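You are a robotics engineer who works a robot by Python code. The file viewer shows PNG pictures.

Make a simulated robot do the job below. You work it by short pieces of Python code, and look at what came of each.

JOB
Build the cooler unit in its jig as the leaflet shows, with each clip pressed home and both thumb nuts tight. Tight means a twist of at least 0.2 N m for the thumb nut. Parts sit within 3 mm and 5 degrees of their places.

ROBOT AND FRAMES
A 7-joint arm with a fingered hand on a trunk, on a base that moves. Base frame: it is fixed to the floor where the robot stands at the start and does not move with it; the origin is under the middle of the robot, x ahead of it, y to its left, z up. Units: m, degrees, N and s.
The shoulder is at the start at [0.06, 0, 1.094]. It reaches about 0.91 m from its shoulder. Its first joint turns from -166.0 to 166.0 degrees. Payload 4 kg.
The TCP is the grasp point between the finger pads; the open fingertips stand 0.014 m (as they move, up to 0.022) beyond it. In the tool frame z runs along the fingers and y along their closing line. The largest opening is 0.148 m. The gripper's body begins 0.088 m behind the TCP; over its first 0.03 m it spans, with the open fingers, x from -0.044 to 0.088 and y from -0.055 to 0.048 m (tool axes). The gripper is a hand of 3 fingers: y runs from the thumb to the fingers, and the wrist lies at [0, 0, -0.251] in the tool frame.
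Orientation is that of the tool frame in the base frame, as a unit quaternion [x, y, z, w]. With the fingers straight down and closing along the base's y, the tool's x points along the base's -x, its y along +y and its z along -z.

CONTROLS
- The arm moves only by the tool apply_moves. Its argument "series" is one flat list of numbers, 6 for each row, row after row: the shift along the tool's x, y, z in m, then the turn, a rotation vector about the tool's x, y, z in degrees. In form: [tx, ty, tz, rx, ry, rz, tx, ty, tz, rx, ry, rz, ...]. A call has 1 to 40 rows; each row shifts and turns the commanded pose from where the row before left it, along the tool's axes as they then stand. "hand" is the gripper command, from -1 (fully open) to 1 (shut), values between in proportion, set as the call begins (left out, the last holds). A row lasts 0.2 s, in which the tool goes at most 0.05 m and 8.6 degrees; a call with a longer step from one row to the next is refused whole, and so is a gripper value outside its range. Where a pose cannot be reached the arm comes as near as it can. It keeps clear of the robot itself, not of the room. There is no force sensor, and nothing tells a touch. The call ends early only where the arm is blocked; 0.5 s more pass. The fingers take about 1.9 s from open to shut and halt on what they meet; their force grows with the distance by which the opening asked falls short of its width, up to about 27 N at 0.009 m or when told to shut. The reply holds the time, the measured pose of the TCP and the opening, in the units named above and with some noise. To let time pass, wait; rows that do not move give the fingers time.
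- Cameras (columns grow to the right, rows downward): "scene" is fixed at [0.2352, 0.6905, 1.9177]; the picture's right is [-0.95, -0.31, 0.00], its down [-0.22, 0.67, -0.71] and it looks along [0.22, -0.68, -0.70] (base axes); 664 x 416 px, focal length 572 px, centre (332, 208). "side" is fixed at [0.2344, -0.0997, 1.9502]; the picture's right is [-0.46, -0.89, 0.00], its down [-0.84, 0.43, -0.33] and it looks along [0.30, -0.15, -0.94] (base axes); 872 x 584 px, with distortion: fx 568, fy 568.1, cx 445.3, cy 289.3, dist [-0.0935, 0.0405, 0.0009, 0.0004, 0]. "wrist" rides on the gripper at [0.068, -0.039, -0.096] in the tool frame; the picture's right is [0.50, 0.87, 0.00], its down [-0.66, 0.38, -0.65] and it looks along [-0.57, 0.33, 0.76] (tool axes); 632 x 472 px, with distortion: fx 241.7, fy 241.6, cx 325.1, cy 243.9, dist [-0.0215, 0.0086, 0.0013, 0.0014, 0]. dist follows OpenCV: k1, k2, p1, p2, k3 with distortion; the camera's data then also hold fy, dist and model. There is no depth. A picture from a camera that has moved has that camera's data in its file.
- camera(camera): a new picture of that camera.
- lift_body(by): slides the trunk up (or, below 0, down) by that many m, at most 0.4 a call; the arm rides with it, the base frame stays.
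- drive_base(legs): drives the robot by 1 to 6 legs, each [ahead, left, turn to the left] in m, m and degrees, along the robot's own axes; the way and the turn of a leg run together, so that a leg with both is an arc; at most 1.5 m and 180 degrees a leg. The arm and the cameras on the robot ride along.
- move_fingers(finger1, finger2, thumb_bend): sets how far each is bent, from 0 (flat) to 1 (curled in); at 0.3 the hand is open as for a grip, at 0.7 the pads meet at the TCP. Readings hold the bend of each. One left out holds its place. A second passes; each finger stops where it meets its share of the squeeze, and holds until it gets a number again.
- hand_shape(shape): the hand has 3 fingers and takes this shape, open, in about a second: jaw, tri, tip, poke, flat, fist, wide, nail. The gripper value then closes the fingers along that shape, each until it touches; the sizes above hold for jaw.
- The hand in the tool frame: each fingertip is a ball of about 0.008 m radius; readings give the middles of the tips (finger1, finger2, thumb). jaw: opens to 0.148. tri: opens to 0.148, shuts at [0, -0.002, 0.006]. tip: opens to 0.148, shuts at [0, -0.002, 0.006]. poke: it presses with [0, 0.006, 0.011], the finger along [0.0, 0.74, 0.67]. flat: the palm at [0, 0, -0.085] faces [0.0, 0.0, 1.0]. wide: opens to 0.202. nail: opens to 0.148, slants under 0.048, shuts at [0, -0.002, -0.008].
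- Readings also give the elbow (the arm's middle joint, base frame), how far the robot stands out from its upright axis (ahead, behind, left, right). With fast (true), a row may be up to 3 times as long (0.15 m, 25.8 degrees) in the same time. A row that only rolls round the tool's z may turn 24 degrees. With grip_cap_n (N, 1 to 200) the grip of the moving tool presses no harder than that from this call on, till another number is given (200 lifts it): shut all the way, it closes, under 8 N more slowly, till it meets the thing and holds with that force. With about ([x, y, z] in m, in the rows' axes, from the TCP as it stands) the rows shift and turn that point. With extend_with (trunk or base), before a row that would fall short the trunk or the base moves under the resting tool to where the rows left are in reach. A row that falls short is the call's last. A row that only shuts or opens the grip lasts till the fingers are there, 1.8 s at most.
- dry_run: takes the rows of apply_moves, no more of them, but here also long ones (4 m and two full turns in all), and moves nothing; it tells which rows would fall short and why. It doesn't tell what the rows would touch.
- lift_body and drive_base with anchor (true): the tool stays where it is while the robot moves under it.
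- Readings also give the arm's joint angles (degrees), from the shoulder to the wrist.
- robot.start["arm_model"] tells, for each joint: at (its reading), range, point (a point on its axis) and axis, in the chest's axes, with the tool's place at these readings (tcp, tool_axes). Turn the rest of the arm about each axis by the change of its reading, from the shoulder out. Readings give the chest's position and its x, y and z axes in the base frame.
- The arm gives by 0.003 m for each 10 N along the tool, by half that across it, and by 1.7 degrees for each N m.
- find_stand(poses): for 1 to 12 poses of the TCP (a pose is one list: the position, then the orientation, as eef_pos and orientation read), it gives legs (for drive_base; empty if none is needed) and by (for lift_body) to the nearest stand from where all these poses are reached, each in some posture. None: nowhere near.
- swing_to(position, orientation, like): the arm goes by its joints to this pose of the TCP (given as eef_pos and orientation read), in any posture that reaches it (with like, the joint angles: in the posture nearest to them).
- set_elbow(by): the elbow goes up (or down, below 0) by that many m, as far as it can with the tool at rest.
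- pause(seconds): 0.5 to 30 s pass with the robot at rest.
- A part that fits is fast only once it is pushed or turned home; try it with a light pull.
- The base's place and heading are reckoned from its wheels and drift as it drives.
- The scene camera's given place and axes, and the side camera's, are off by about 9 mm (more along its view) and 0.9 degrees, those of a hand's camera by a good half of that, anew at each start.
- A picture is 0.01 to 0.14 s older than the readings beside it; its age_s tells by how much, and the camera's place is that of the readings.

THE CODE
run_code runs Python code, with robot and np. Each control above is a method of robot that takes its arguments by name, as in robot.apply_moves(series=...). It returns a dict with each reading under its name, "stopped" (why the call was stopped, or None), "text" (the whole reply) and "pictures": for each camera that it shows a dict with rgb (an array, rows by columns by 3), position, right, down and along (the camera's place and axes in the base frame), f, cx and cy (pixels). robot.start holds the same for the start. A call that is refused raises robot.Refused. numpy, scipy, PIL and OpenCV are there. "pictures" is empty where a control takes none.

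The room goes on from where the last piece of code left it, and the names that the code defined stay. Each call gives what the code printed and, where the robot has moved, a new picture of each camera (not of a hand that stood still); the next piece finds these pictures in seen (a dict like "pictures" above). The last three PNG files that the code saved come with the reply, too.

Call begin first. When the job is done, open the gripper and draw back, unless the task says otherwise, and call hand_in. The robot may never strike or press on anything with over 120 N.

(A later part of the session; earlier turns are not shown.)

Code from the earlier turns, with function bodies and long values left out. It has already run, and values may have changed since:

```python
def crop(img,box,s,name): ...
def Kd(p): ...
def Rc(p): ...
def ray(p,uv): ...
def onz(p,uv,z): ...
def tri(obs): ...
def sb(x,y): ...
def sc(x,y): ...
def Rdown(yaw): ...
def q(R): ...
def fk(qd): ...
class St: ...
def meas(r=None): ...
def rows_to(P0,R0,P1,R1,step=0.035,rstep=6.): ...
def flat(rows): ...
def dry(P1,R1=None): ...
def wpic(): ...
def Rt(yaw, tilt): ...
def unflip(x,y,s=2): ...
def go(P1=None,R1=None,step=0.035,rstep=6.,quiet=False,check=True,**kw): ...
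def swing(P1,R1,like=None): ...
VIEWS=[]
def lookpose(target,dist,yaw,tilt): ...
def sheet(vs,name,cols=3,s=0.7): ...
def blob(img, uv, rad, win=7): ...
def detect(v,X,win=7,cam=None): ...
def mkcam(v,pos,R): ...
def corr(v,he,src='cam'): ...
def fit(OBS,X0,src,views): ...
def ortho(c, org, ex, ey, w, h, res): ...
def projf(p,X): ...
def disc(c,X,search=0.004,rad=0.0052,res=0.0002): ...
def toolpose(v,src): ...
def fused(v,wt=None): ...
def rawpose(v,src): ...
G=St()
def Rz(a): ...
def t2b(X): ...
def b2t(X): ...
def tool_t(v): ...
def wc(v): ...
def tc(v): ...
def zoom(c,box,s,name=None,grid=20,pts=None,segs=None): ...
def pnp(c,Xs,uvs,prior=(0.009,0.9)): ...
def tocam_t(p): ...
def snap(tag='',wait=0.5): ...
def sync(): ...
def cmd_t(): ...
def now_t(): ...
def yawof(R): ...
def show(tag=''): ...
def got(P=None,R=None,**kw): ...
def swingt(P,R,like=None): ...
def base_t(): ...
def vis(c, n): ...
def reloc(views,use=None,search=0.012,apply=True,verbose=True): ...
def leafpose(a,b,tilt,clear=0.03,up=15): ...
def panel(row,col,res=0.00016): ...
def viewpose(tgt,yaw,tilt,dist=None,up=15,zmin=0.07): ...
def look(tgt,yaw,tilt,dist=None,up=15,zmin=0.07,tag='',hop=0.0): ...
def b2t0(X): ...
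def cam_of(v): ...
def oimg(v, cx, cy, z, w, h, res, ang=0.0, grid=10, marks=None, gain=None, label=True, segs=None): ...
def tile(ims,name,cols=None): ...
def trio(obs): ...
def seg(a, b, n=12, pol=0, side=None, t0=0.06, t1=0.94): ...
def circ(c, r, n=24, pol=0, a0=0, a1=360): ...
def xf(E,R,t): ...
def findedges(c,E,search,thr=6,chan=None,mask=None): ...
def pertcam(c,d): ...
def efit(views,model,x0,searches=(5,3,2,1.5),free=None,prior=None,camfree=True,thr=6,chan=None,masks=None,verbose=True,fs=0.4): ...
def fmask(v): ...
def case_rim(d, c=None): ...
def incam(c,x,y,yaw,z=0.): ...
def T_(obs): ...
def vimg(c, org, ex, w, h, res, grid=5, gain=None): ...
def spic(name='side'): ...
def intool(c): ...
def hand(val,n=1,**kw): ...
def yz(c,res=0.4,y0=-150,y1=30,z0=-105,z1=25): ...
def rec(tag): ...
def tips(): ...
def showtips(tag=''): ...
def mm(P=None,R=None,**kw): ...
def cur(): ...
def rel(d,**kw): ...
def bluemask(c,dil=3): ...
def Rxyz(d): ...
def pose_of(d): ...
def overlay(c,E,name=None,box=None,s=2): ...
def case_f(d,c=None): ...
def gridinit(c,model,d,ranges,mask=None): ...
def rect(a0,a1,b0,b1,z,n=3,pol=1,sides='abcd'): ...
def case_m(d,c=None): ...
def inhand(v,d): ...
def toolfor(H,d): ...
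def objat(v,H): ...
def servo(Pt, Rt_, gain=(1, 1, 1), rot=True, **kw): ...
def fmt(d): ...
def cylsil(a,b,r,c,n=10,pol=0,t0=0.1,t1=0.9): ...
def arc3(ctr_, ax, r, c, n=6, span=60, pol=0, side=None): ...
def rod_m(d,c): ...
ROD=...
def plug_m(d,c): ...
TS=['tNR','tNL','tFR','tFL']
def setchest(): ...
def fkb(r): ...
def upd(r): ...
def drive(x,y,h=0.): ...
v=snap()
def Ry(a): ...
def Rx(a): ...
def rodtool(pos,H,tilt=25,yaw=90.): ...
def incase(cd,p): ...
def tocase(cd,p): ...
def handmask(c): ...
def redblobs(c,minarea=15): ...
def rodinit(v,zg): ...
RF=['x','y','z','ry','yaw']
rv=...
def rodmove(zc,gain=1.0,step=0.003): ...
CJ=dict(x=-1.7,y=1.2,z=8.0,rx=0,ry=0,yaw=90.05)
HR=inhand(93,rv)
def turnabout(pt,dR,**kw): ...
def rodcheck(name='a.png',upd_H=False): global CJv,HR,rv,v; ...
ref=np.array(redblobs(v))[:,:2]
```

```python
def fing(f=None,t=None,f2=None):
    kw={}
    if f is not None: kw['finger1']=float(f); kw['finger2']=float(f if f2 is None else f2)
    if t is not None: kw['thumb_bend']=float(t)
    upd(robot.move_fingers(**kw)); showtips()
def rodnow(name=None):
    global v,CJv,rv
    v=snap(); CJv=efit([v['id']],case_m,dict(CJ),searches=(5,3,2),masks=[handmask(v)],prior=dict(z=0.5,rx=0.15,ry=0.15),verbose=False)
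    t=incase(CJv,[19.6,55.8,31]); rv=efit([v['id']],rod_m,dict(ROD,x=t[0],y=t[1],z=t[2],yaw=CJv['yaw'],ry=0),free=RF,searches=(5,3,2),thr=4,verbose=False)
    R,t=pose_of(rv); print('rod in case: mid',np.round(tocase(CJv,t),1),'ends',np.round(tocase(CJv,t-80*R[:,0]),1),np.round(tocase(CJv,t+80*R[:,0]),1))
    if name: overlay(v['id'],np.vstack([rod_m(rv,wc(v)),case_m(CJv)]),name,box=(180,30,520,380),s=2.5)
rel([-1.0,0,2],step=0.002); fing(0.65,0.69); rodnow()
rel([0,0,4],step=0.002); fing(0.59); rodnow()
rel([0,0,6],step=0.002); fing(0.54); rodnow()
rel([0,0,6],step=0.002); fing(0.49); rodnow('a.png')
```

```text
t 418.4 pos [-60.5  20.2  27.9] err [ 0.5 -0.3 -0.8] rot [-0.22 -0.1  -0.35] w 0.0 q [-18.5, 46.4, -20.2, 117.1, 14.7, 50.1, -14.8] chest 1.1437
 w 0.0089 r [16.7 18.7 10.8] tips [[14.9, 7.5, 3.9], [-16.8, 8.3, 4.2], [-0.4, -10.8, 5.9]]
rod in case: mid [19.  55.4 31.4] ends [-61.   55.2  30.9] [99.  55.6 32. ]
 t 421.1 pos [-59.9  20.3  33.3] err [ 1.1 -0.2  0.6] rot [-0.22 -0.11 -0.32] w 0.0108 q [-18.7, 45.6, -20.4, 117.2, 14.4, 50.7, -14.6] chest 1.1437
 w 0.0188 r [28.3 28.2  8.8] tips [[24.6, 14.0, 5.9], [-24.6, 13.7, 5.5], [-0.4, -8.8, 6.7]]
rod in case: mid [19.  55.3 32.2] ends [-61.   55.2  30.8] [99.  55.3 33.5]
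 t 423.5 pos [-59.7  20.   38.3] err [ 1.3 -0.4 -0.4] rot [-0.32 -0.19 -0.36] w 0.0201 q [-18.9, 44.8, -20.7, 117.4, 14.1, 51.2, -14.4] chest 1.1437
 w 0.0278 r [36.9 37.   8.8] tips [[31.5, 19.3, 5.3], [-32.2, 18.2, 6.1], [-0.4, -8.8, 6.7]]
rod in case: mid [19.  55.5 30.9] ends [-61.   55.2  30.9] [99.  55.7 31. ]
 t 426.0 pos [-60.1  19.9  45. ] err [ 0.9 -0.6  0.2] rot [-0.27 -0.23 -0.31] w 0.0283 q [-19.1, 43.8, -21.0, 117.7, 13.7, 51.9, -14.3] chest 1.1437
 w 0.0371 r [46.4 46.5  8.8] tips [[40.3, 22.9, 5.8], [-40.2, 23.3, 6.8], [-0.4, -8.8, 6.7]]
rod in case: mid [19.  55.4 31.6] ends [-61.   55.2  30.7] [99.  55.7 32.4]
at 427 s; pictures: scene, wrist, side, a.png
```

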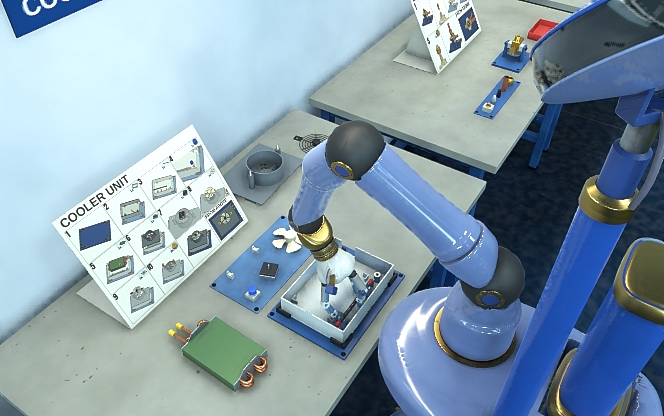

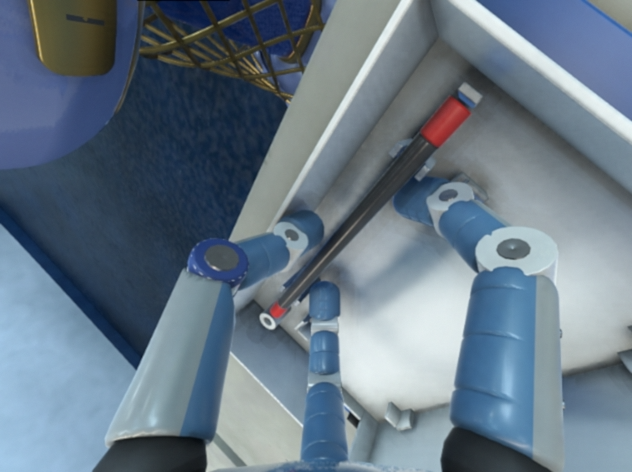

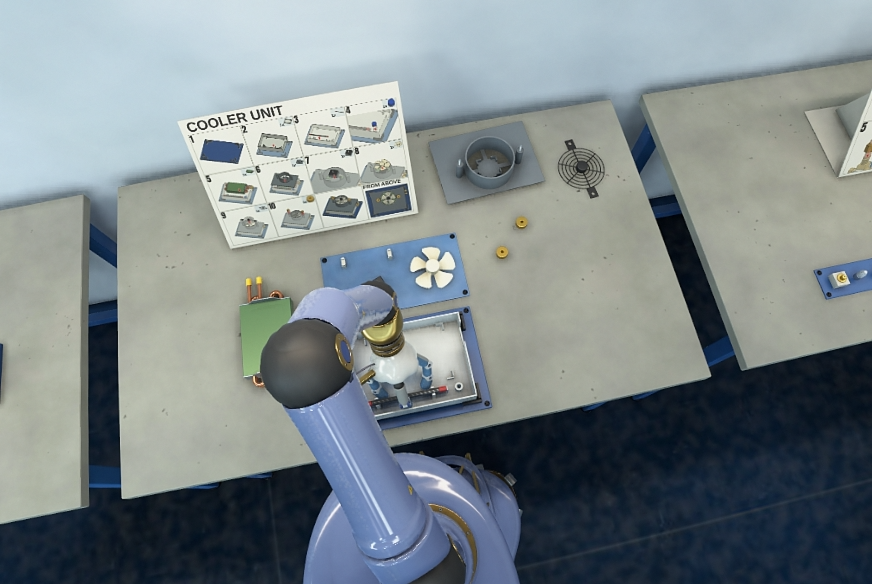

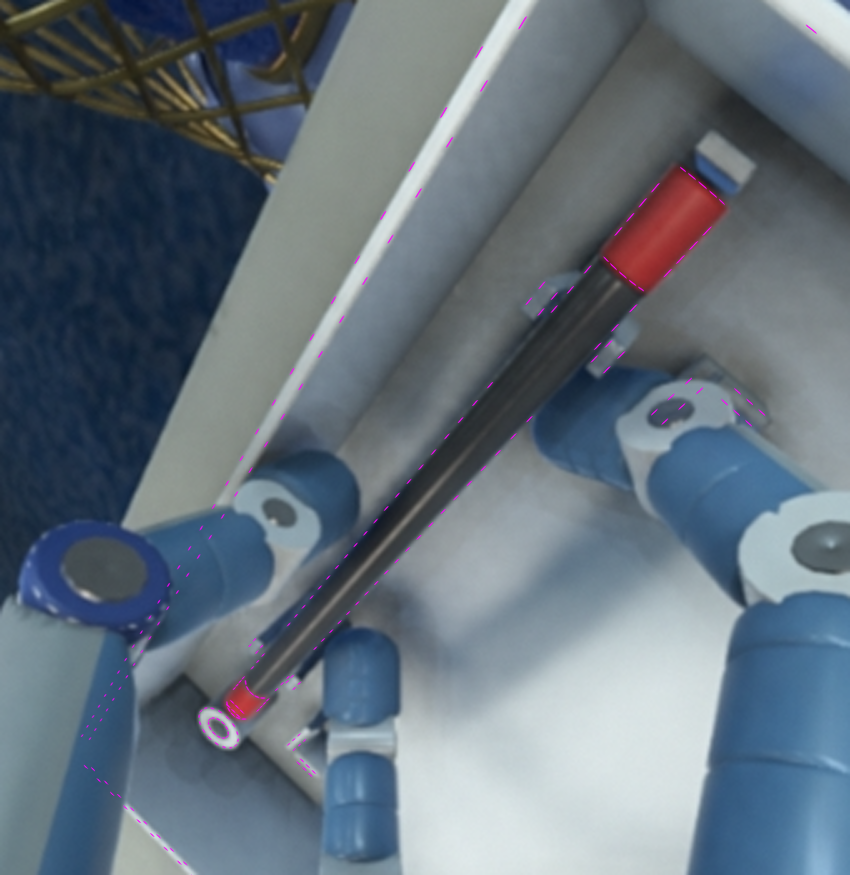

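```python
rel([1.5,0,3],step=0.002); rel([0.5,0,15],step=0.003); rel([10,0,60],step=0.01)
upd(robot.hand_shape(shape='wide'))
def rodstereo():
    vs=[look([-0.05,0.02,0.035],-200,-5,dist=0.13,up=12,zmin=0.075,hop=0.01),look([-0.055,0.02,0.035],-100,-15,dist=0.16,up=15,zmin=0.075,hop=0.01)]
    out=[]
    for vv in vs:
        cj=efit([vv['id']],case_m,dict(CJ),searches=(5,3,2),masks=[handmask(vv)],verbose=False); R,t=pose_of(cj); c=wc(vv)
        out.append(mkcam(c,R.T@(c['position']-t/1e3),R.T@Rc(c)))
    r_=efit(out,rod_m,dict(ROD,x=19.5,y=55.6,z=30.5,yaw=0,ry=0),free=RF,searches=(5,3,2),thr=4,camfree=False)
    return out,r_
ks,r_=rodstereo()
tile([vimg(ks[0],(x,55.7,28),(-1,0,0),60,30,0.1,grid=5) for x in (80,-40)],'a.png')
```

```text
t 428.2 pos [-59.3  20.4  47.8] err [ 0.2 -0.1  0.1] rot [-0.27 -0.1  -0.36] w 0.0373 q [-19.2, 43.5, -21.1, 117.5, 13.6, 52.5, -14.1] chest 1.1437
 t 429.6 pos [-58.5  20.7  61.9] err [ 0.4  0.2 -0.9] rot [-0.28 -0.18 -0.3 ] w 0.0373 q [-19.7, 41.3, -21.7, 117.9, 12.7, 54.1, -13.6] chest 1.1437
 t 431.5 pos [-48.9  19.9 122.9] err [ 0.1 -0.5  0.1] rot [-0.29 -0.24 -0.32] w 0.0373 q [-21.1, 33.4, -23.9, 116.3, 9.1, 63.1, -11.5] chest 1.1437
Traceback (most recent call last):
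  File "code58", line 5, in rodstereo
    vs=[look([-0.05,0.02,0.035],-200,-5,dist=0.13,up=12,zmin=0.075,hop=0.01),look([-0.055,0.02,0.035],-100,-15,dist=0.16,up=15,zmin=0.075,hop=0.01)]
        ~~~~^^^^^^^^^^^^^^^^^^^^^^^^^^^^^^^^^^^^^^^^^^^^^^^^^^^^^^^^^^^^^^^^
  File "code20", line 14, in look
    got(Pp,Rp,quiet=True); v=snap(tag); print('view',v['id'],tag,'tcp',np.round(Pp,3),'q',st.r['joint angles'],'chest',st.r['chest position'][2]); return v
    ~~~^^^^^^^^^^^^^^^^^^
  File "code18", line 15, in got
    return go(None if P is None else t2b(P),None if R is None else Rz(G.yaw)@R,**kw)
  File "code9", line 7, in go
    if not t.startswith('every row'): raise RuntimeError(t)
                                      ^^^^^^^^^^^^^^^^^^^^^
RuntimeError: would fall short: row 1 (row 1: joint 4 at its end (1 is at the shoulder); short by 0.013 m and 0.0 degrees; the last pose is in reach with the trunk moved by -0.05 m; with extend_with the robot looks for a place from which the rows are in reach)
fingertips at the last pose, as now bent (base frame): [[0.461, -0.204, 0.919], [0.309, -0.093, 0.904], [0.481, -0.015, 0.921]]
at 437 s; pictures: scene, wrist, side
```

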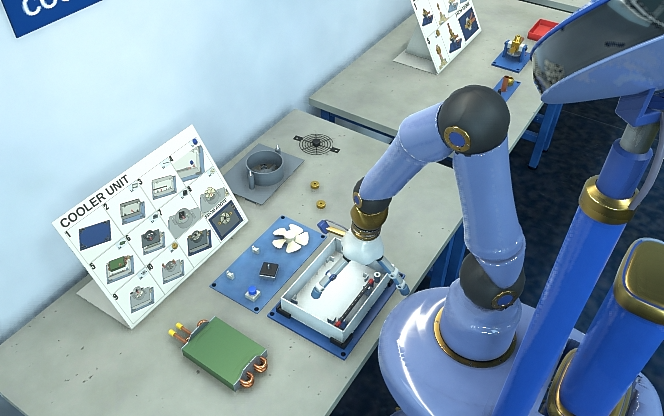

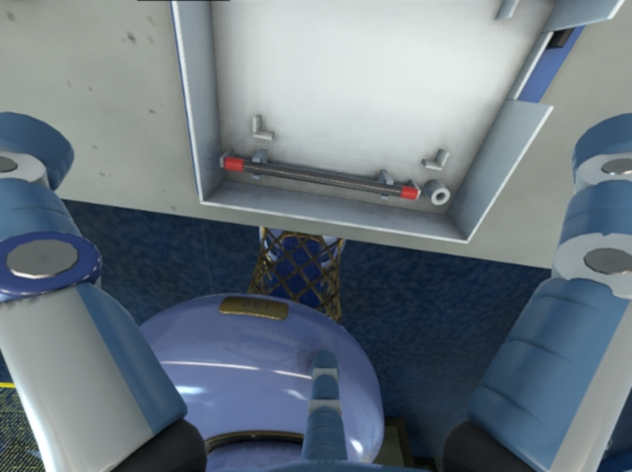

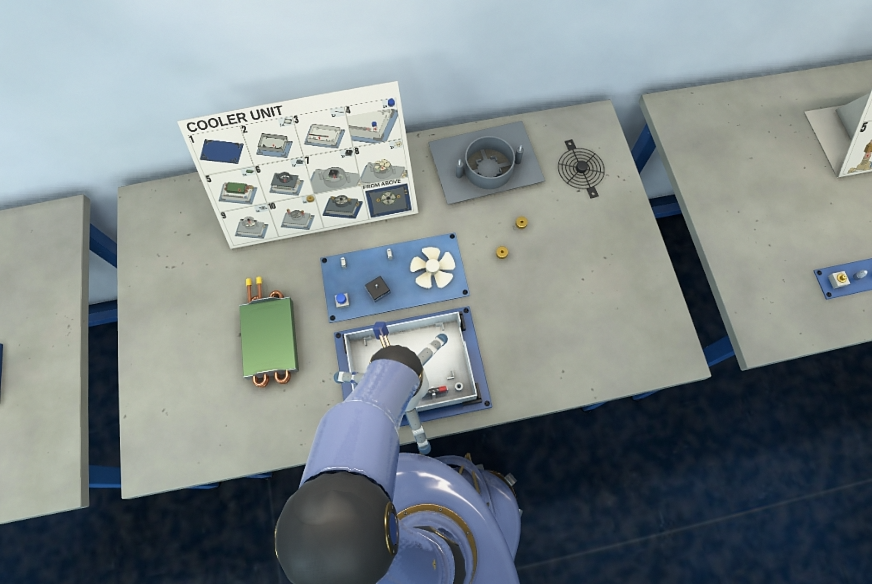

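```python
show(); v1=snap()
def casecam(vv,verbose=False):
    cj=efit([vv['id']],case_m,dict(CJ),searches=(5,3,2),masks=[handmask(vv)],verbose=verbose); R,t=pose_of(cj); c=wc(vv)
    return mkcam(c,R.T@(c['position']-t/1e3),R.T@Rc(c))
k1=casecam(v1,True)
mm([30,20,180],Rt(-120,0))
drive(-0.445,0.04,0)
a=look([0.16,0.0,0.0],-30,-15,dist=0.24,up=10,zmin=0.10); b=look([0.16,0.03,0.0],-100,-10,dist=0.23,up=10,zmin=0.10)
v2=look([-0.03,0.02,0.035],-60,-20,dist=0.20,up=15,zmin=0.09)
reloc([a,b,v2],use=TS[:3]); G.t[2]=0.82
k2=casecam(v2,True)
r_=efit([k1,k2],rod_m,dict(ROD,x=19.5,y=55.6,z=30.5,yaw=0,ry=0),free=RF,searches=(5,3,2),thr=4,camfree=False)
tile([vimg(k1,(x,55.7,28),(1,0,0),60,30,0.1,grid=5) for x in (80,-40)],'a.png')
```

```text
t 437.4 pos [-58.3  18.6 133.3] err [ 0.1 -0.   0.5] rot [ 0.08 -0.21 -0.33] w 0.2007 q [-47.2, 10.6, -52.1, 146.2, 24.3, 24.1, 83.7] chest 1.1438
{'x': (-1.99, 0.11), 'y': (1.1, 0.12), 'z': (8.26, 0.17), 'rx': (-0.17, 0.17), 'ry': (0.19, 0.24), 'yaw': (90.09, 0.1)} [(110, 201, 0.09)]
 t 441.2 pos [ 29.6  20.1 180.4] err [-0.4  0.1  0.4] rot [-0.01 -0.07 -0.03] w 0.2007 q [-31.4, 16.6, -36.1, 123.0, 13.9, 44.3, 15.8] chest 1.1431
drive [[-0.049561190386970606, 0.012212659524083522, 0.0]] -> [-0.4423  0.04   -0.7189] None
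 t 443.5 pos [-18.9  32.6 180.1] err [0. 0. 0.] rot [0. 0. 0.] w 0.2007 q [-31.4, 16.6, -36.1, 122.9, 13.9, 44.4, 15.9] chest 1.1423
view 111  tcp [ 0.148 -0.     0.127] q [-1.8, 54.6, -9.9, 63.9, 6.9, 76.9, -68.1] chest 1.1423
view 112  tcp [0.153 0.049 0.116] q [-9.9, 48.4, -20.4, 79.8, 27.9, 61.1, -10.3] chest 1.1419
view 113  tcp [-0.009  0.008  0.126] q [-2.4, 34.6, -14.6, 105.5, 16.6, 61.1, -52.2] chest 1.1423
reloc [-0.18  0.17 -0.22] -0.046 [(111, 'tNR', 97, [-0.2, -0.1]), (111, 'tNL', 95, [0.1, 0.5]), (111, 'tFR', 90, [-0.3, 0.2]), (112, 'tNR', 85, [0.1, 0.1]), (112, 'tNL', 119, [-0.2, -0.3]), (112, 'tFR', 87, [0.1, -0.2]), (113, 'tNR', 85, [0.1, -0.3]), (113, 'tNL', 84, [-0.4, 0.1])]
{'x': (-1.3, 0.08), 'y': (0.99, 0.08), 'z': (8.52, 0.11), 'rx': (0.03, 0.12), 'ry': (0.03, 0.14), 'yaw': (90.06, 0.05)} [(113, 228, 0.18)]
{'x': (19.17, 0.19), 'y': (55.61, 0.07), 'z': (31.5, 0.24), 'ry': (-0.25, 0.39), 'yaw': (-0.07, 0.09)} [(110, 88, 0.23), (113, 88, 0.12)]
at 453 s; pictures: scene, wrist, side, a.png
```

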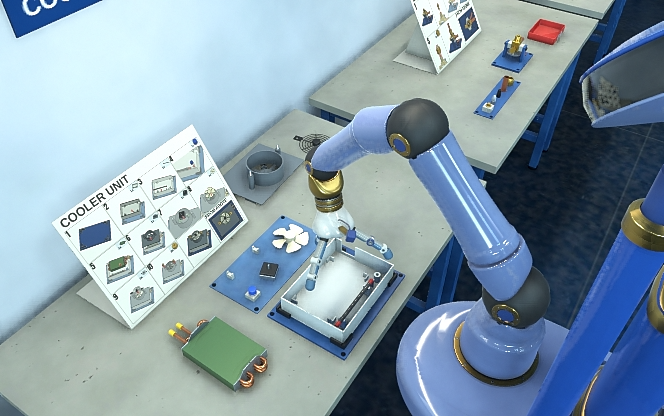

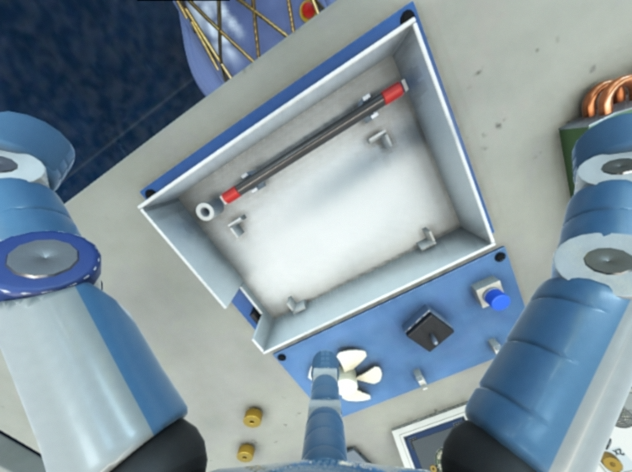

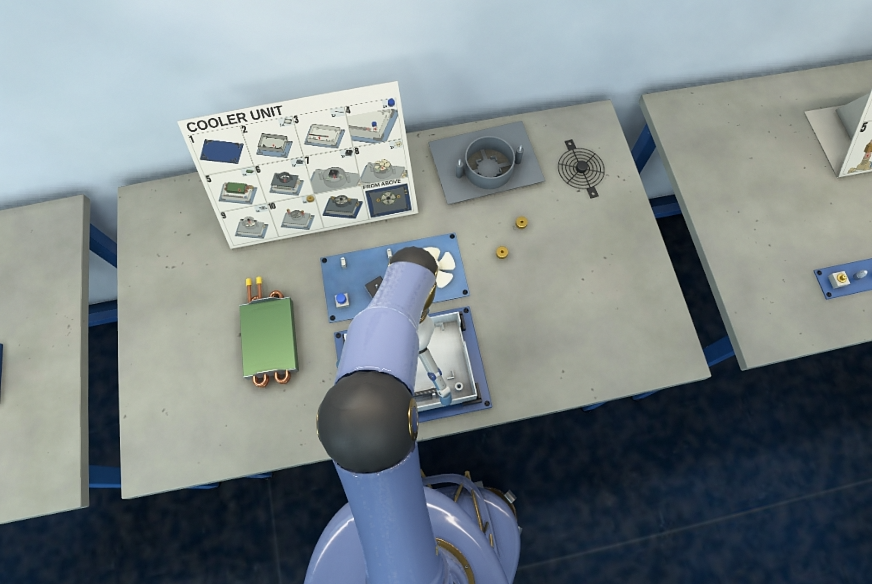

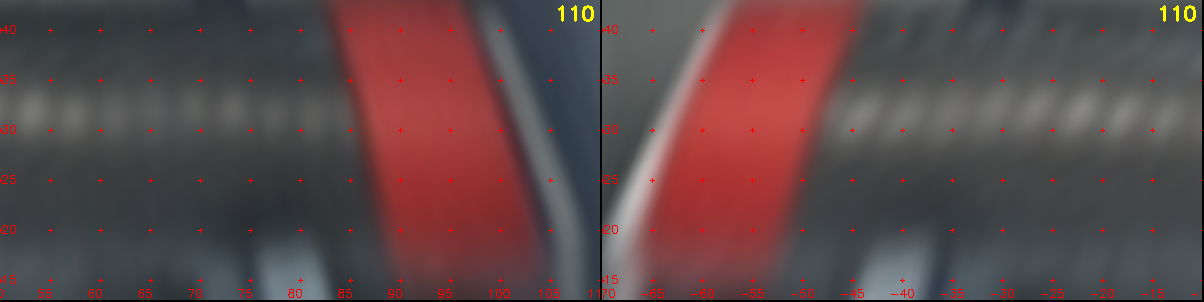

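```python
CJ=dict(x=-1.5,y=1.1,z=8.1,rx=0,ry=0,yaw=90.05)
upd(robot.hand_shape(shape='poke')); upd(robot.pause(seconds=0.5)); showtips()
TIP=np.array([0,0.3,6.3])
Rp=Rdown(-180)@Rx(15)
def tipto(pt,Rp): return np.array(pt,float)-Rp@TIP,Rp
rc=incase(CJ,[20,55.6,31.5])
mm(*tipto(rc+[0,0,80],Rp)); mm(*tipto(rc+[0,0,30],Rp),step=0.01); servo(*tipto(rc+[0,0,18],Rp),step=0.003)
def rodz():
    vv=snap(); k=casecam(vv)
    r_=efit([k],rod_m,dict(ROD,x=19.2,y=55.6,z=30.5,yaw=0,ry=0),free=['x','z','ry'],searches=(5,3,2),thr=4,verbose=False,masks=[bluemask(vv,2)])
    p,R=now_t(); tp=p*1e3+R@tips()[2]
    print('  rod z %.2f ry %.2f a %.1f'%(r_['z'],r_['ry'],r_['x']),'tip',np.round(tp,1),'in tool',tips()[2]); return k,r_
k,r_=rodz()
for dz in (4,3,3):
    rel([0,0,-dz],step=0.002); k,r_=rodz()
overlay(k,rod_m(r_,k),'a.png',s=1.5);
```

```text
w 0.0 r [20.  19.5  0.6] tips [[17.0, 10.5, -33.3], [-17.1, 9.3, -31.3], [0.0, 0.6, 6.5]]
 t 459.7 pos [-57.5  20.5 125.7] err [-0.4  0.8 -0. ] rot [0.18 0.26 0.13] w 0.0 q [-18.3, 22.9, -36.4, 130.9, 42.2, 43.9, 38.4] chest 1.1423
 t 461.2 pos [-59.   20.7  75.9] err [-1.9  1.   0.1] rot [0.13 0.28 0.22] w 0.0 q [-13.7, 30.8, -31.3, 131.7, 52.7, 38.9, 27.9] chest 1.1415
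 t 462.5 pos [-55.6  17.8  63.5] err [-0.4 -0.9 -0.2] rot [-0.1   0.22 -0.04] w 0.0 q [-12.2, 32.8, -29.7, 131.3, 55.3, 37.3, 25.7] chest 1.1415
  rod z 31.11 ry -0.08 a 19.3 tip [-55.6  18.9  57.1] in tool [0.  0.6 6.5]
 t 463.6 pos [-55.7  18.4  59.7] err [-0.5 -0.3  0.1] rot [-0.12  0.21 -0.01] w 0.0 q [-11.8, 33.4, -29.1, 131.3, 56.2, 36.8, 24.9] chest 1.1415
  rod z 31.10 ry -0.11 a 19.3 tip [-55.7  19.4  53.3] in tool [0.  0.6 6.5]
 t 464.6 pos [-55.3  18.7  57.8] err [-0.1 -0.   1.2] rot [-0.12  0.23 -0.07] w 0.0 q [-11.6, 33.7, -28.9, 131.2, 56.5, 36.7, 24.7] chest 1.1416
  rod z 31.47 ry -0.13 a 20.3 tip [-56.   18.8  52.6] in tool [-0.1  0.9  5.9]
 t 465.7 pos [-55.2  18.9  58.2] err [-0.   0.2  4.6] rot [0.05 0.25 0.02] w 0.0 q [-11.5, 33.8, -28.8, 131.1, 56.5, 36.9, 24.6] chest 1.1427
  rod z 31.43 ry -0.11 a 20.3 tip [-55.2  19.6  52.7] in tool [-0.1  0.9  5.9]
at 466 s; pictures: scene, wrist, side, a.png
```

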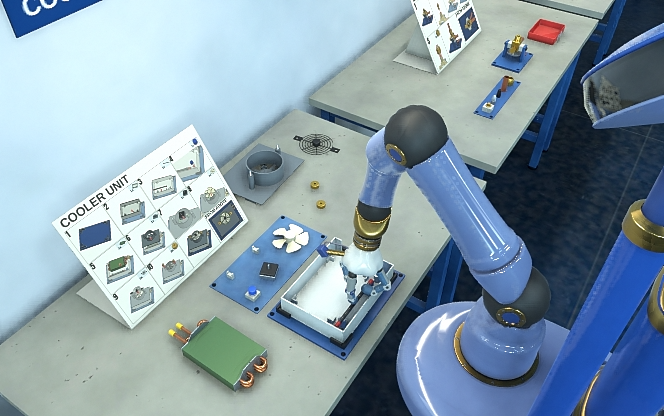

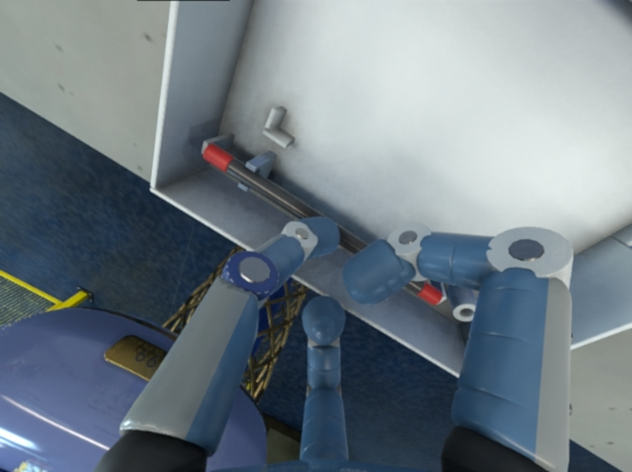

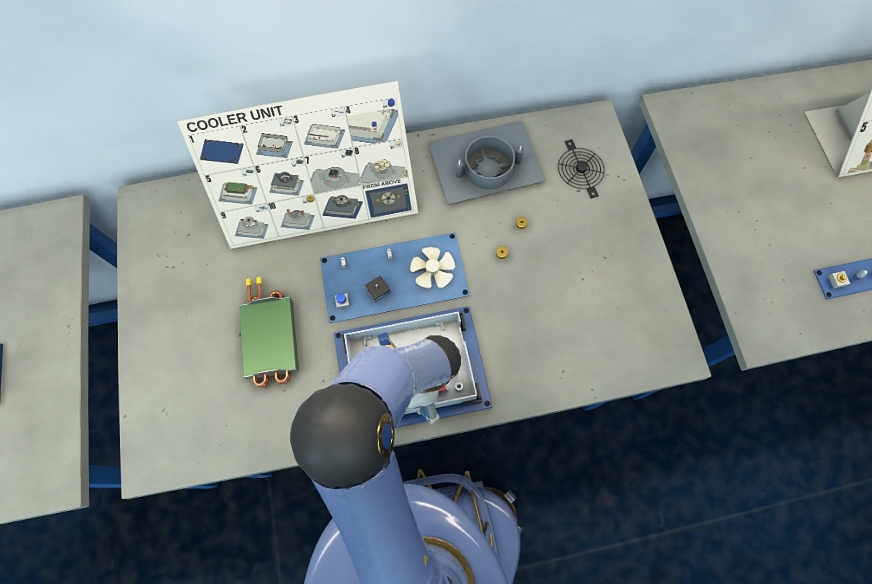

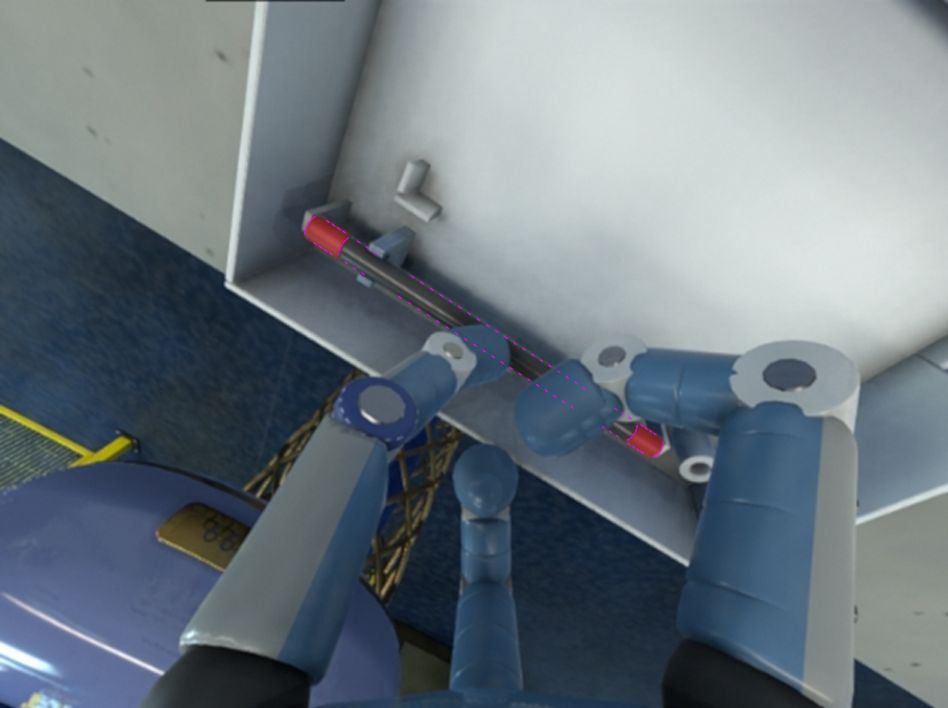

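```python
for dz in (2.5,2.5,2.5):
    rel([0,0,-dz],step=0.002); k,r_=rodz()
overlay(k,rod_m(r_,k),'a.png',box=(180,110,500,340),s=3);
```

```text
t 467.0 pos [-54.5  19.5  58.3] err [0.7 0.8 7.2] rot [ 0.13  0.21 -0.02] w 0.0 q [-11.4, 33.8, -28.7, 131.1, 56.6, 36.9, 24.5] chest 1.1427
  rod z 31.58 ry -0.02 a 20.3 tip [-54.   20.1  53.8] in tool [0.4 0.1 4.6]
 t 468.4 pos [-54.1  19.4  58.1] err [1.2 0.7 9.5] rot [ 0.27  0.16 -0.07] w 0.0 q [-11.2, 33.9, -28.6, 131.0, 56.8, 37.0, 24.3] chest 1.1422
  rod z 31.47 ry -0.11 a 20.3 tip [-54.3  18.6  52.9] in tool [-0.3  1.5  5.6]
 t 469.7 pos [-54.3  19.2  57.8] err [ 1.   0.5 11.7] rot [ 0.22  0.1  -0.12] w 0.0 q [-11.1, 33.9, -28.5, 131.1, 56.9, 36.8, 24.2] chest 1.1422
  rod z 31.53 ry -0.06 a 20.3 tip [-54.1  20.1  52.4] in tool [-0.2  0.6  5.9]
at 470 s; pictures: scene, wrist, side, a.png
```

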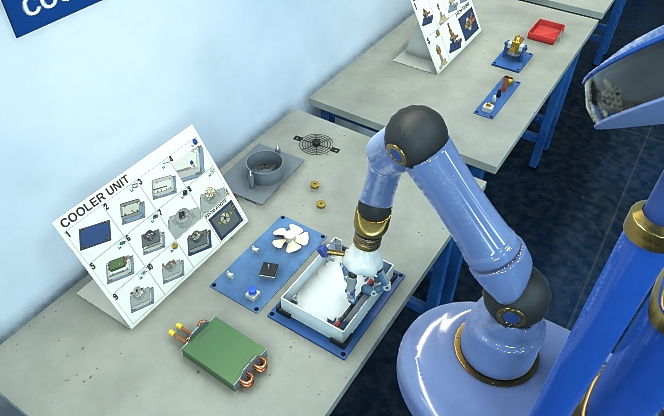

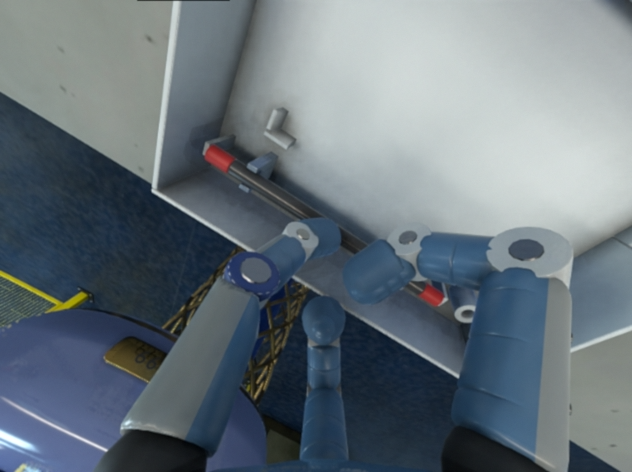

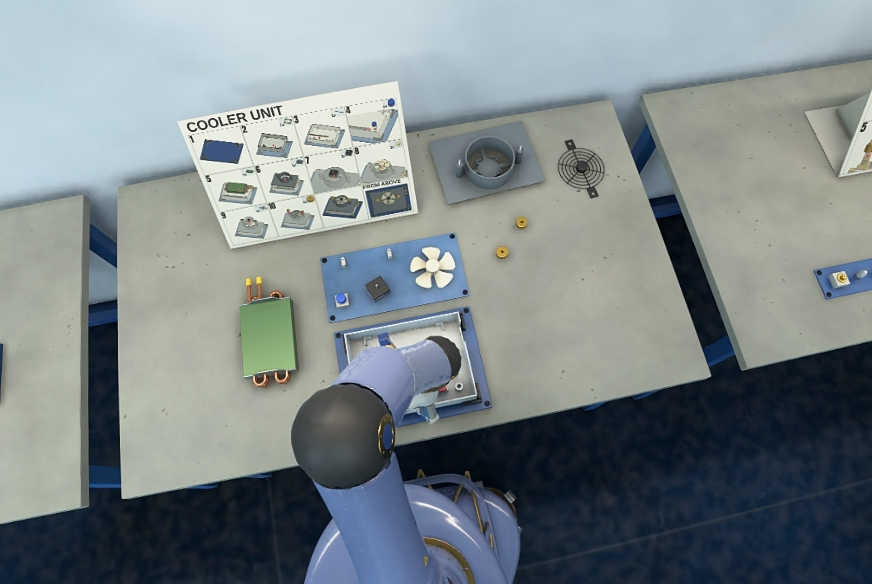

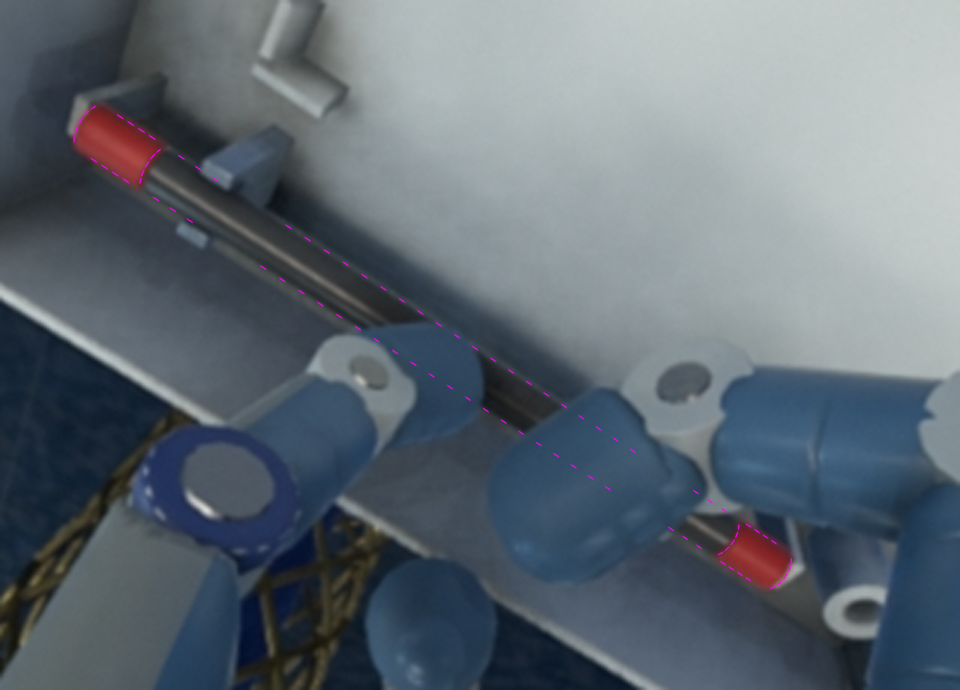

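```python
showtips()
rel([0,0,12],step=0.003); rel([0,0,6],step=0.003); k,r_=rodz()
for a_ in ([(28,255.3,96.7),(29,254.2,100.8),(35,258.7,102)],[(28,241.3,96.7),(29,240.2,100.8),(35,244.5,102)],[(28,255.2,1),(29,254.2,5.3),(35,258.8,5.5)]):
    print(trio([(i,x,y,27) for i,x,y in a_]))
rel([0,0,60],step=0.015)
upd(robot.hand_shape(shape='jaw'))
# low view along the rod onto the clip's face
va=look([-0.057,-0.034,0.036],-120,12,dist=0.10,up=15,zmin=0.068,hop=0.01)
ka=casecam(va,True)
vb=look([0.2528,0.005,0.02],-120,12,dist=0.10,up=15,zmin=0.045,hop=0.04)
print(ka['position'],wc(vb)['position'])
tile([vimg(ka,(-31.8,55.7,27),(0,1,0),36,36,0.06,grid=5),vimg(wc(vb),(252.8,8,17),(-1,0,0),36,36,0.06,grid=5)],'a.png')
```

```text
w 0.0 r [20.  19.5  0.6] tips [[17.0, 10.5, -33.3], [-17.1, 9.3, -31.3], [-0.2, 0.6, 5.9]]
 t 472.2 pos [-55.5  19.7  59.4] err [-0.3  1.   1.3] rot [-0.04  0.21 -0.07] w 0.0 q [-11.7, 33.4, -28.8, 131.3, 56.2, 36.7, 25.1] chest 1.1417
 t 473.1 pos [-56.1  20.   63.7] err [-0.9  1.2 -0.4] rot [-0.15  0.3  -0.06] w 0.0 q [-12.3, 32.6, -29.4, 131.5, 55.2, 37.0, 26.1] chest 1.1416
  rod z 31.57 ry -0.14 a 20.2 tip [-55.5  21.2  57.3] in tool [0.7 0.5 6.5]
(array([260.3,  99.7,  21.6]), [array([ 0.3, -0.1]), array([-0.9,  0.5]), array([-0.2, -0.9])])
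(array([245.6,  99.7,  21.6]), [array([ 0.3, -0.2]), array([-0.9,  0.6]), array([-0.2, -0.8])])
(array([260.4,  -0.2,  21.6]), [array([0.2, 0. ]), array([-0.9,  0.6]), array([-0.2, -0.7])])
 t 474.9 pos [-56.   19.5 124. ] err [-0.8  0.8 -0.2] rot [-0.16  0.23 -0.07] w 0.0 q [-18.6, 23.1, -36.6, 131.0, 42.7, 43.2, 38.4] chest 1.1416
view 122  tcp [-0.057 -0.033  0.091] q [-28.0, 27.4, -35.0, 133.7, 8.7, 22.7, 17.5] chest 1.1445
{'x': (-1.74, 0.1), 'y': (1.29, 0.41), 'z': (7.83, 0.31), 'rx': (0.41, 0.2), 'ry': (0.24, 0.31), 'yaw': (90.14, 0.11)} [(122, 118, 0.26)]
view 123  tcp [0.253 0.001 0.069] q [-12.0, 70.7, -27.7, 45.6, 15.3, 67.0, 25.3] chest 1.1444
[0.0651 0.0562 0.1568] [0.2534 0.1026 0.144 ]
at 485 s; pictures: scene, wrist, side, a.png
```

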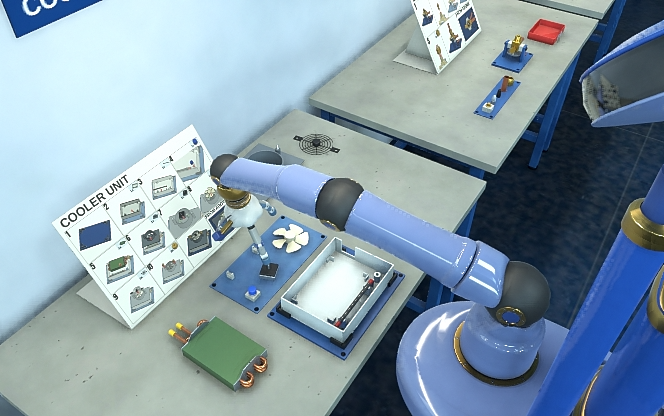

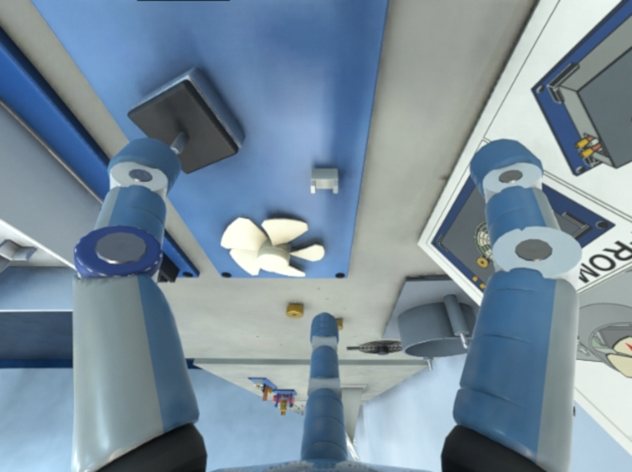

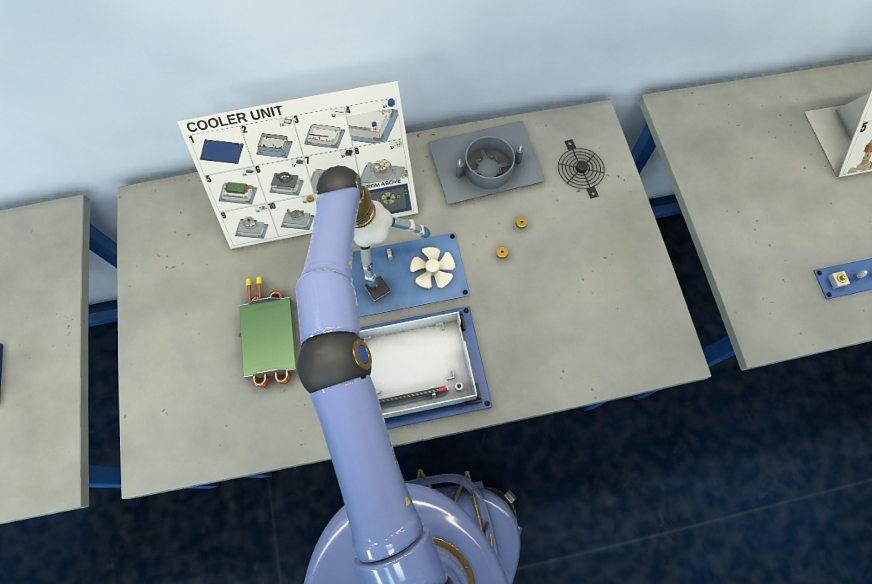

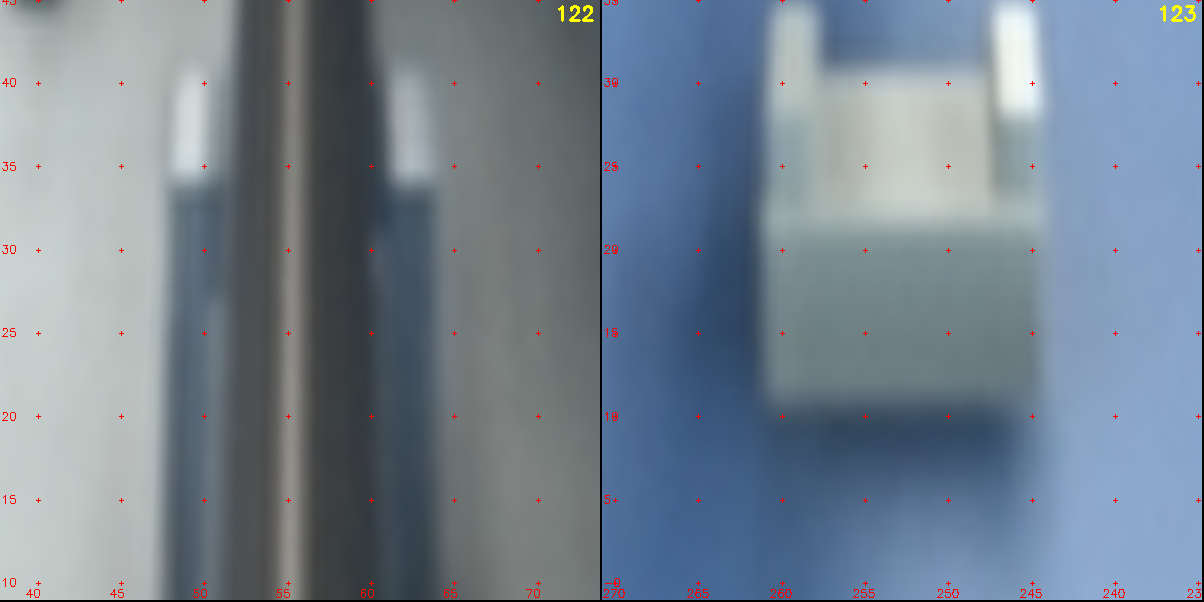

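```python
rel([0,0,70]); mm([40,20,160],Rdown(-170))
upd(robot.hand_shape(shape='poke'))
mm(*tipto(rc+[0,0,60],Rp)); mm(*tipto(rc+[0,0,22],Rp),step=0.01); servo(*tipto(rc+[0,0,16],Rp),step=0.003)
k,r_=rodz()
rel([0,0,-3.8],step=0.002); k,r_=rodz()
rel([0,-4,0],step=0.001); k,r_=rodz()
rel([0,8,0],step=0.001); k,r_=rodz()
rel([0,-4,0],step=0.001); k,r_=rodz()
```

```text
t 486.2 pos [254.8   2.  140.3] err [2.  1.4 1.5] rot [ 0.11 -0.14  0.19] w 0.1475 q [-11.7, 65.3, -28.1, 43.5, 14.0, 74.0, 24.6] chest 1.1444
 t 488.6 pos [ 38.8  19.7 159.1] err [-1.2 -0.3 -0.9] rot [-0.01  0.01  0.21] w 0.1475 q [-31.0, 29.8, -41.3, 111.6, 26.2, 48.2, 54.7] chest 1.1444
 t 491.5 pos [-60.5  19.9 105. ] err [-3.4  0.2 -0.8] rot [ 0.09 -0.04 -0.1 ] w 0.0003 q [-14.6, 25.3, -32.5, 132.1, 45.8, 40.5, 34.5] chest 1.1444
 t 492.7 pos [-57.3  19.5  68. ] err [-0.2 -0.2  0.2] rot [ 0.08  0.08 -0.07] w 0.0003 q [-10.4, 31.5, -27.6, 131.5, 53.0, 36.8, 27.6] chest 1.1444
 t 493.6 pos [-56.1  20.   60.6] err [ 0.9  0.1 -0.9] rot [ 0.07  0.19 -0.09] w 0.0003 q [-9.7, 32.7, -26.6, 131.3, 54.3, 36.0, 26.4] chest 1.1444
  rod z 31.41 ry -0.21 a 20.3 tip [-55.9  21.8  55.7] in tool [-0.2 -0.2  5.7]
 t 494.9 pos [-56.4  20.1  58.1] err [0.5 0.2 0.3] rot [ 0.19  0.09 -0.15] w 0.0003 q [-9.2, 33.1, -26.1, 131.3, 55.0, 35.7, 25.7] chest 1.1445
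  rod z 31.60 ry -0.16 a 20.2 tip [-56.6  21.8  52.5] in tool [-0.2 -0.2  5.7]
 t 496.5 pos [-56.5  17.1  57.9] err [0.5 1.2 0.1] rot [ 0.18  0.19 -0.02] w 0.0003 q [-8.9, 33.2, -26.3, 131.1, 54.6, 36.0, 25.5] chest 1.1444
  rod z 31.46 ry -0.11 a 20.3 tip [-56.3  18.5  51.8] in tool [-0.1  0.   6.2]
 t 498.9 pos [-56.3  23.8  58.4] err [ 0.6 -0.1  0.6] rot [0.1  0.08 0.02] w 0.0003 q [-9.7, 32.9, -25.9, 131.5, 55.0, 35.4, 26.1] chest 1.1444
  rod z 31.51 ry -0.14 a 20.3 tip [-56.4  25.4  52.4] in tool [-0.1  0.   6.2]
 t 500.7 pos [-55.5  20.   58.7] err [1.4 0.  0.9] rot [ 0.23  0.07 -0.12] w 0.0003 q [-9.1, 33.0, -26.1, 131.2, 54.8, 35.8, 25.8] chest 1.1445
  rod z 31.50 ry -0.18 a 20.2 tip [-56.1  21.9  52.6] in tool [ 0.  -0.2  5.9]
at 501 s; pictures: scene, wrist, side
```

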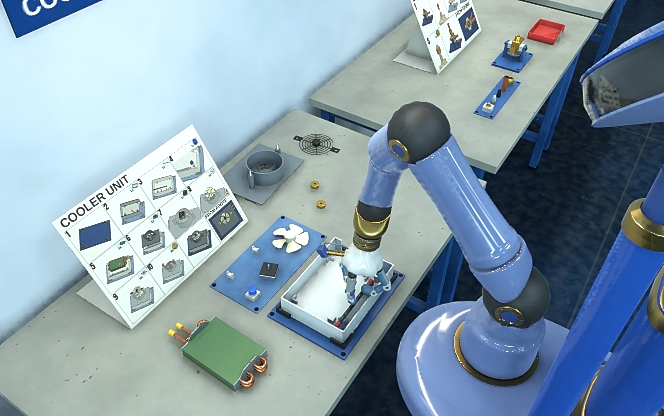

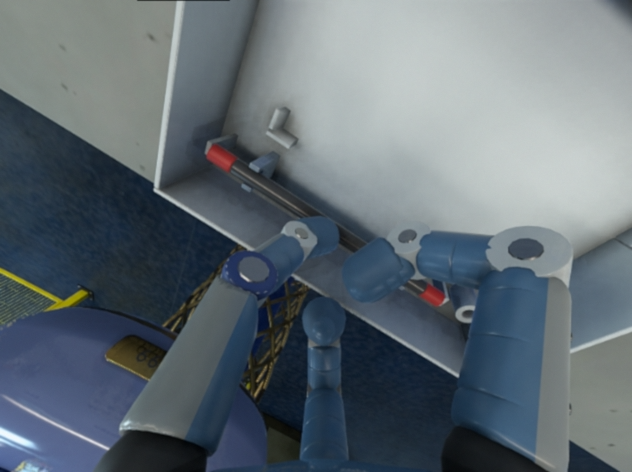

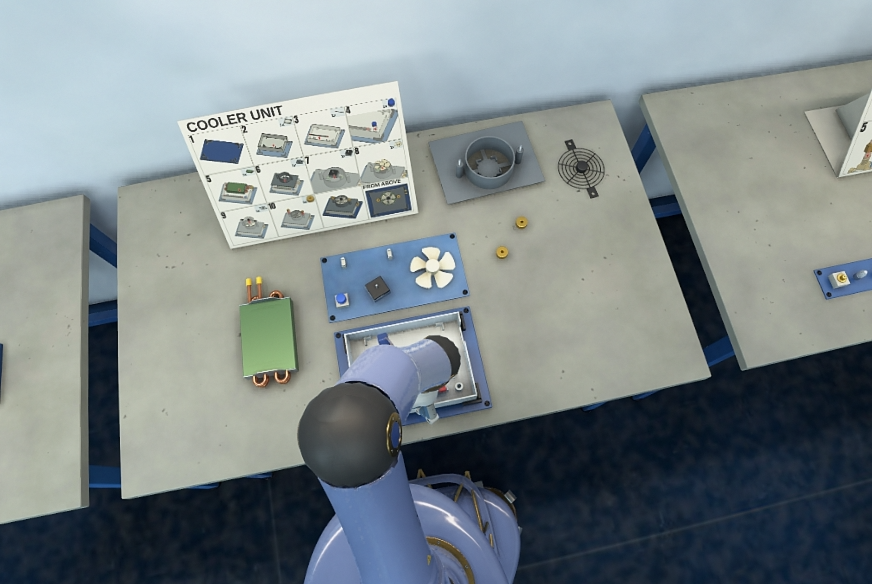

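```python
rel([0,0,-1.3],step=0.002); k,r_=rodz()
for dy in (-4,8,-4):
    rel([0,dy,0],step=0.001); k,r_=rodz(); print('   case',fmt(efit([len(VIEWS)-1],case_m,dict(CJ),searches=(5,3,2),masks=[handmask(VIEWS[-1])],verbose=False)))
rel([0,0,8],step=0.003); rel([0,0,60],step=0.015)
```

```text
t 501.7 pos [-56.4  19.4  57.9] err [ 0.5 -0.6  1.4] rot [ 0.14  0.08 -0.1 ] w 0.0003 q [-9.0, 33.1, -26.0, 131.3, 54.9, 35.6, 25.6] chest 1.1444
  rod z 31.46 ry -0.18 a 20.3 tip [-56.9  21.3  52.1] in tool [ 0.  -0.2  5.9]
 t 503.0 pos [-56.2  17.2  58.7] err [0.7 1.2 2.2] rot [ 0.32  0.08 -0.02] w 0.0003 q [-8.6, 33.1, -26.2, 131.1, 54.6, 36.1, 25.3] chest 1.1445
  rod z 31.45 ry -0.22 a 20.2 tip [-56.5  16.6  52.1] in tool [-0.1  1.3  6. ]
   case {'x': -1.32, 'y': -0.99, 'z': 7.41, 'rx': -0.02, 'ry': 0.01, 'yaw': 89.97}
 t 505.6 pos [-56.   23.3  57.6] err [ 0.9 -0.6  1.2] rot [ 0.05  0.07 -0.05] w 0.0003 q [-9.6, 33.0, -25.8, 131.4, 55.0, 35.3, 26.2] chest 1.1444
  rod z 31.46 ry -0.15 a 20.3 tip [-55.9  25.6  51.7] in tool [ 0.1 -0.6  6.3]
   case {'x': -1.56, 'y': 0.53, 'z': 7.46, 'rx': -0.07, 'ry': -0.0, 'yaw': 89.95}
 t 507.3 pos [-56.5  20.4  58.7] err [0.5 0.5 2.3] rot [ 0.26  0.08 -0.06] w 0.0003 q [-9.1, 32.9, -26.0, 131.3, 54.7, 35.8, 25.9] chest 1.1444
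  rod z 31.54 ry -0.07 a 20.3 tip [-56.9  24.3  52.3] in tool [-0.5 -2.   7.2]
   case {'x': -1.97, 'y': -0.3, 'z': 7.37, 'rx': -0.01, 'ry': -0.02, 'yaw': 89.9}
 t 508.8 pos [-57.   20.6  64.3] err [-0.1  0.6 -0.1] rot [ 0.12  0.15 -0.06] w 0.0003 q [-9.8, 32.0, -26.7, 131.5, 53.5, 36.2, 27.1] chest 1.1444
 t 510.0 pos [-57.1  20.1 125.1] err [-0.2  0.2  0.6] rot [ 0.07  0.   -0.08] w 0.0003 q [-17.5, 22.6, -35.4, 131.1, 42.0, 43.1, 38.7] chest 1.1418
at 510 s; pictures: scene, wrist, side
```

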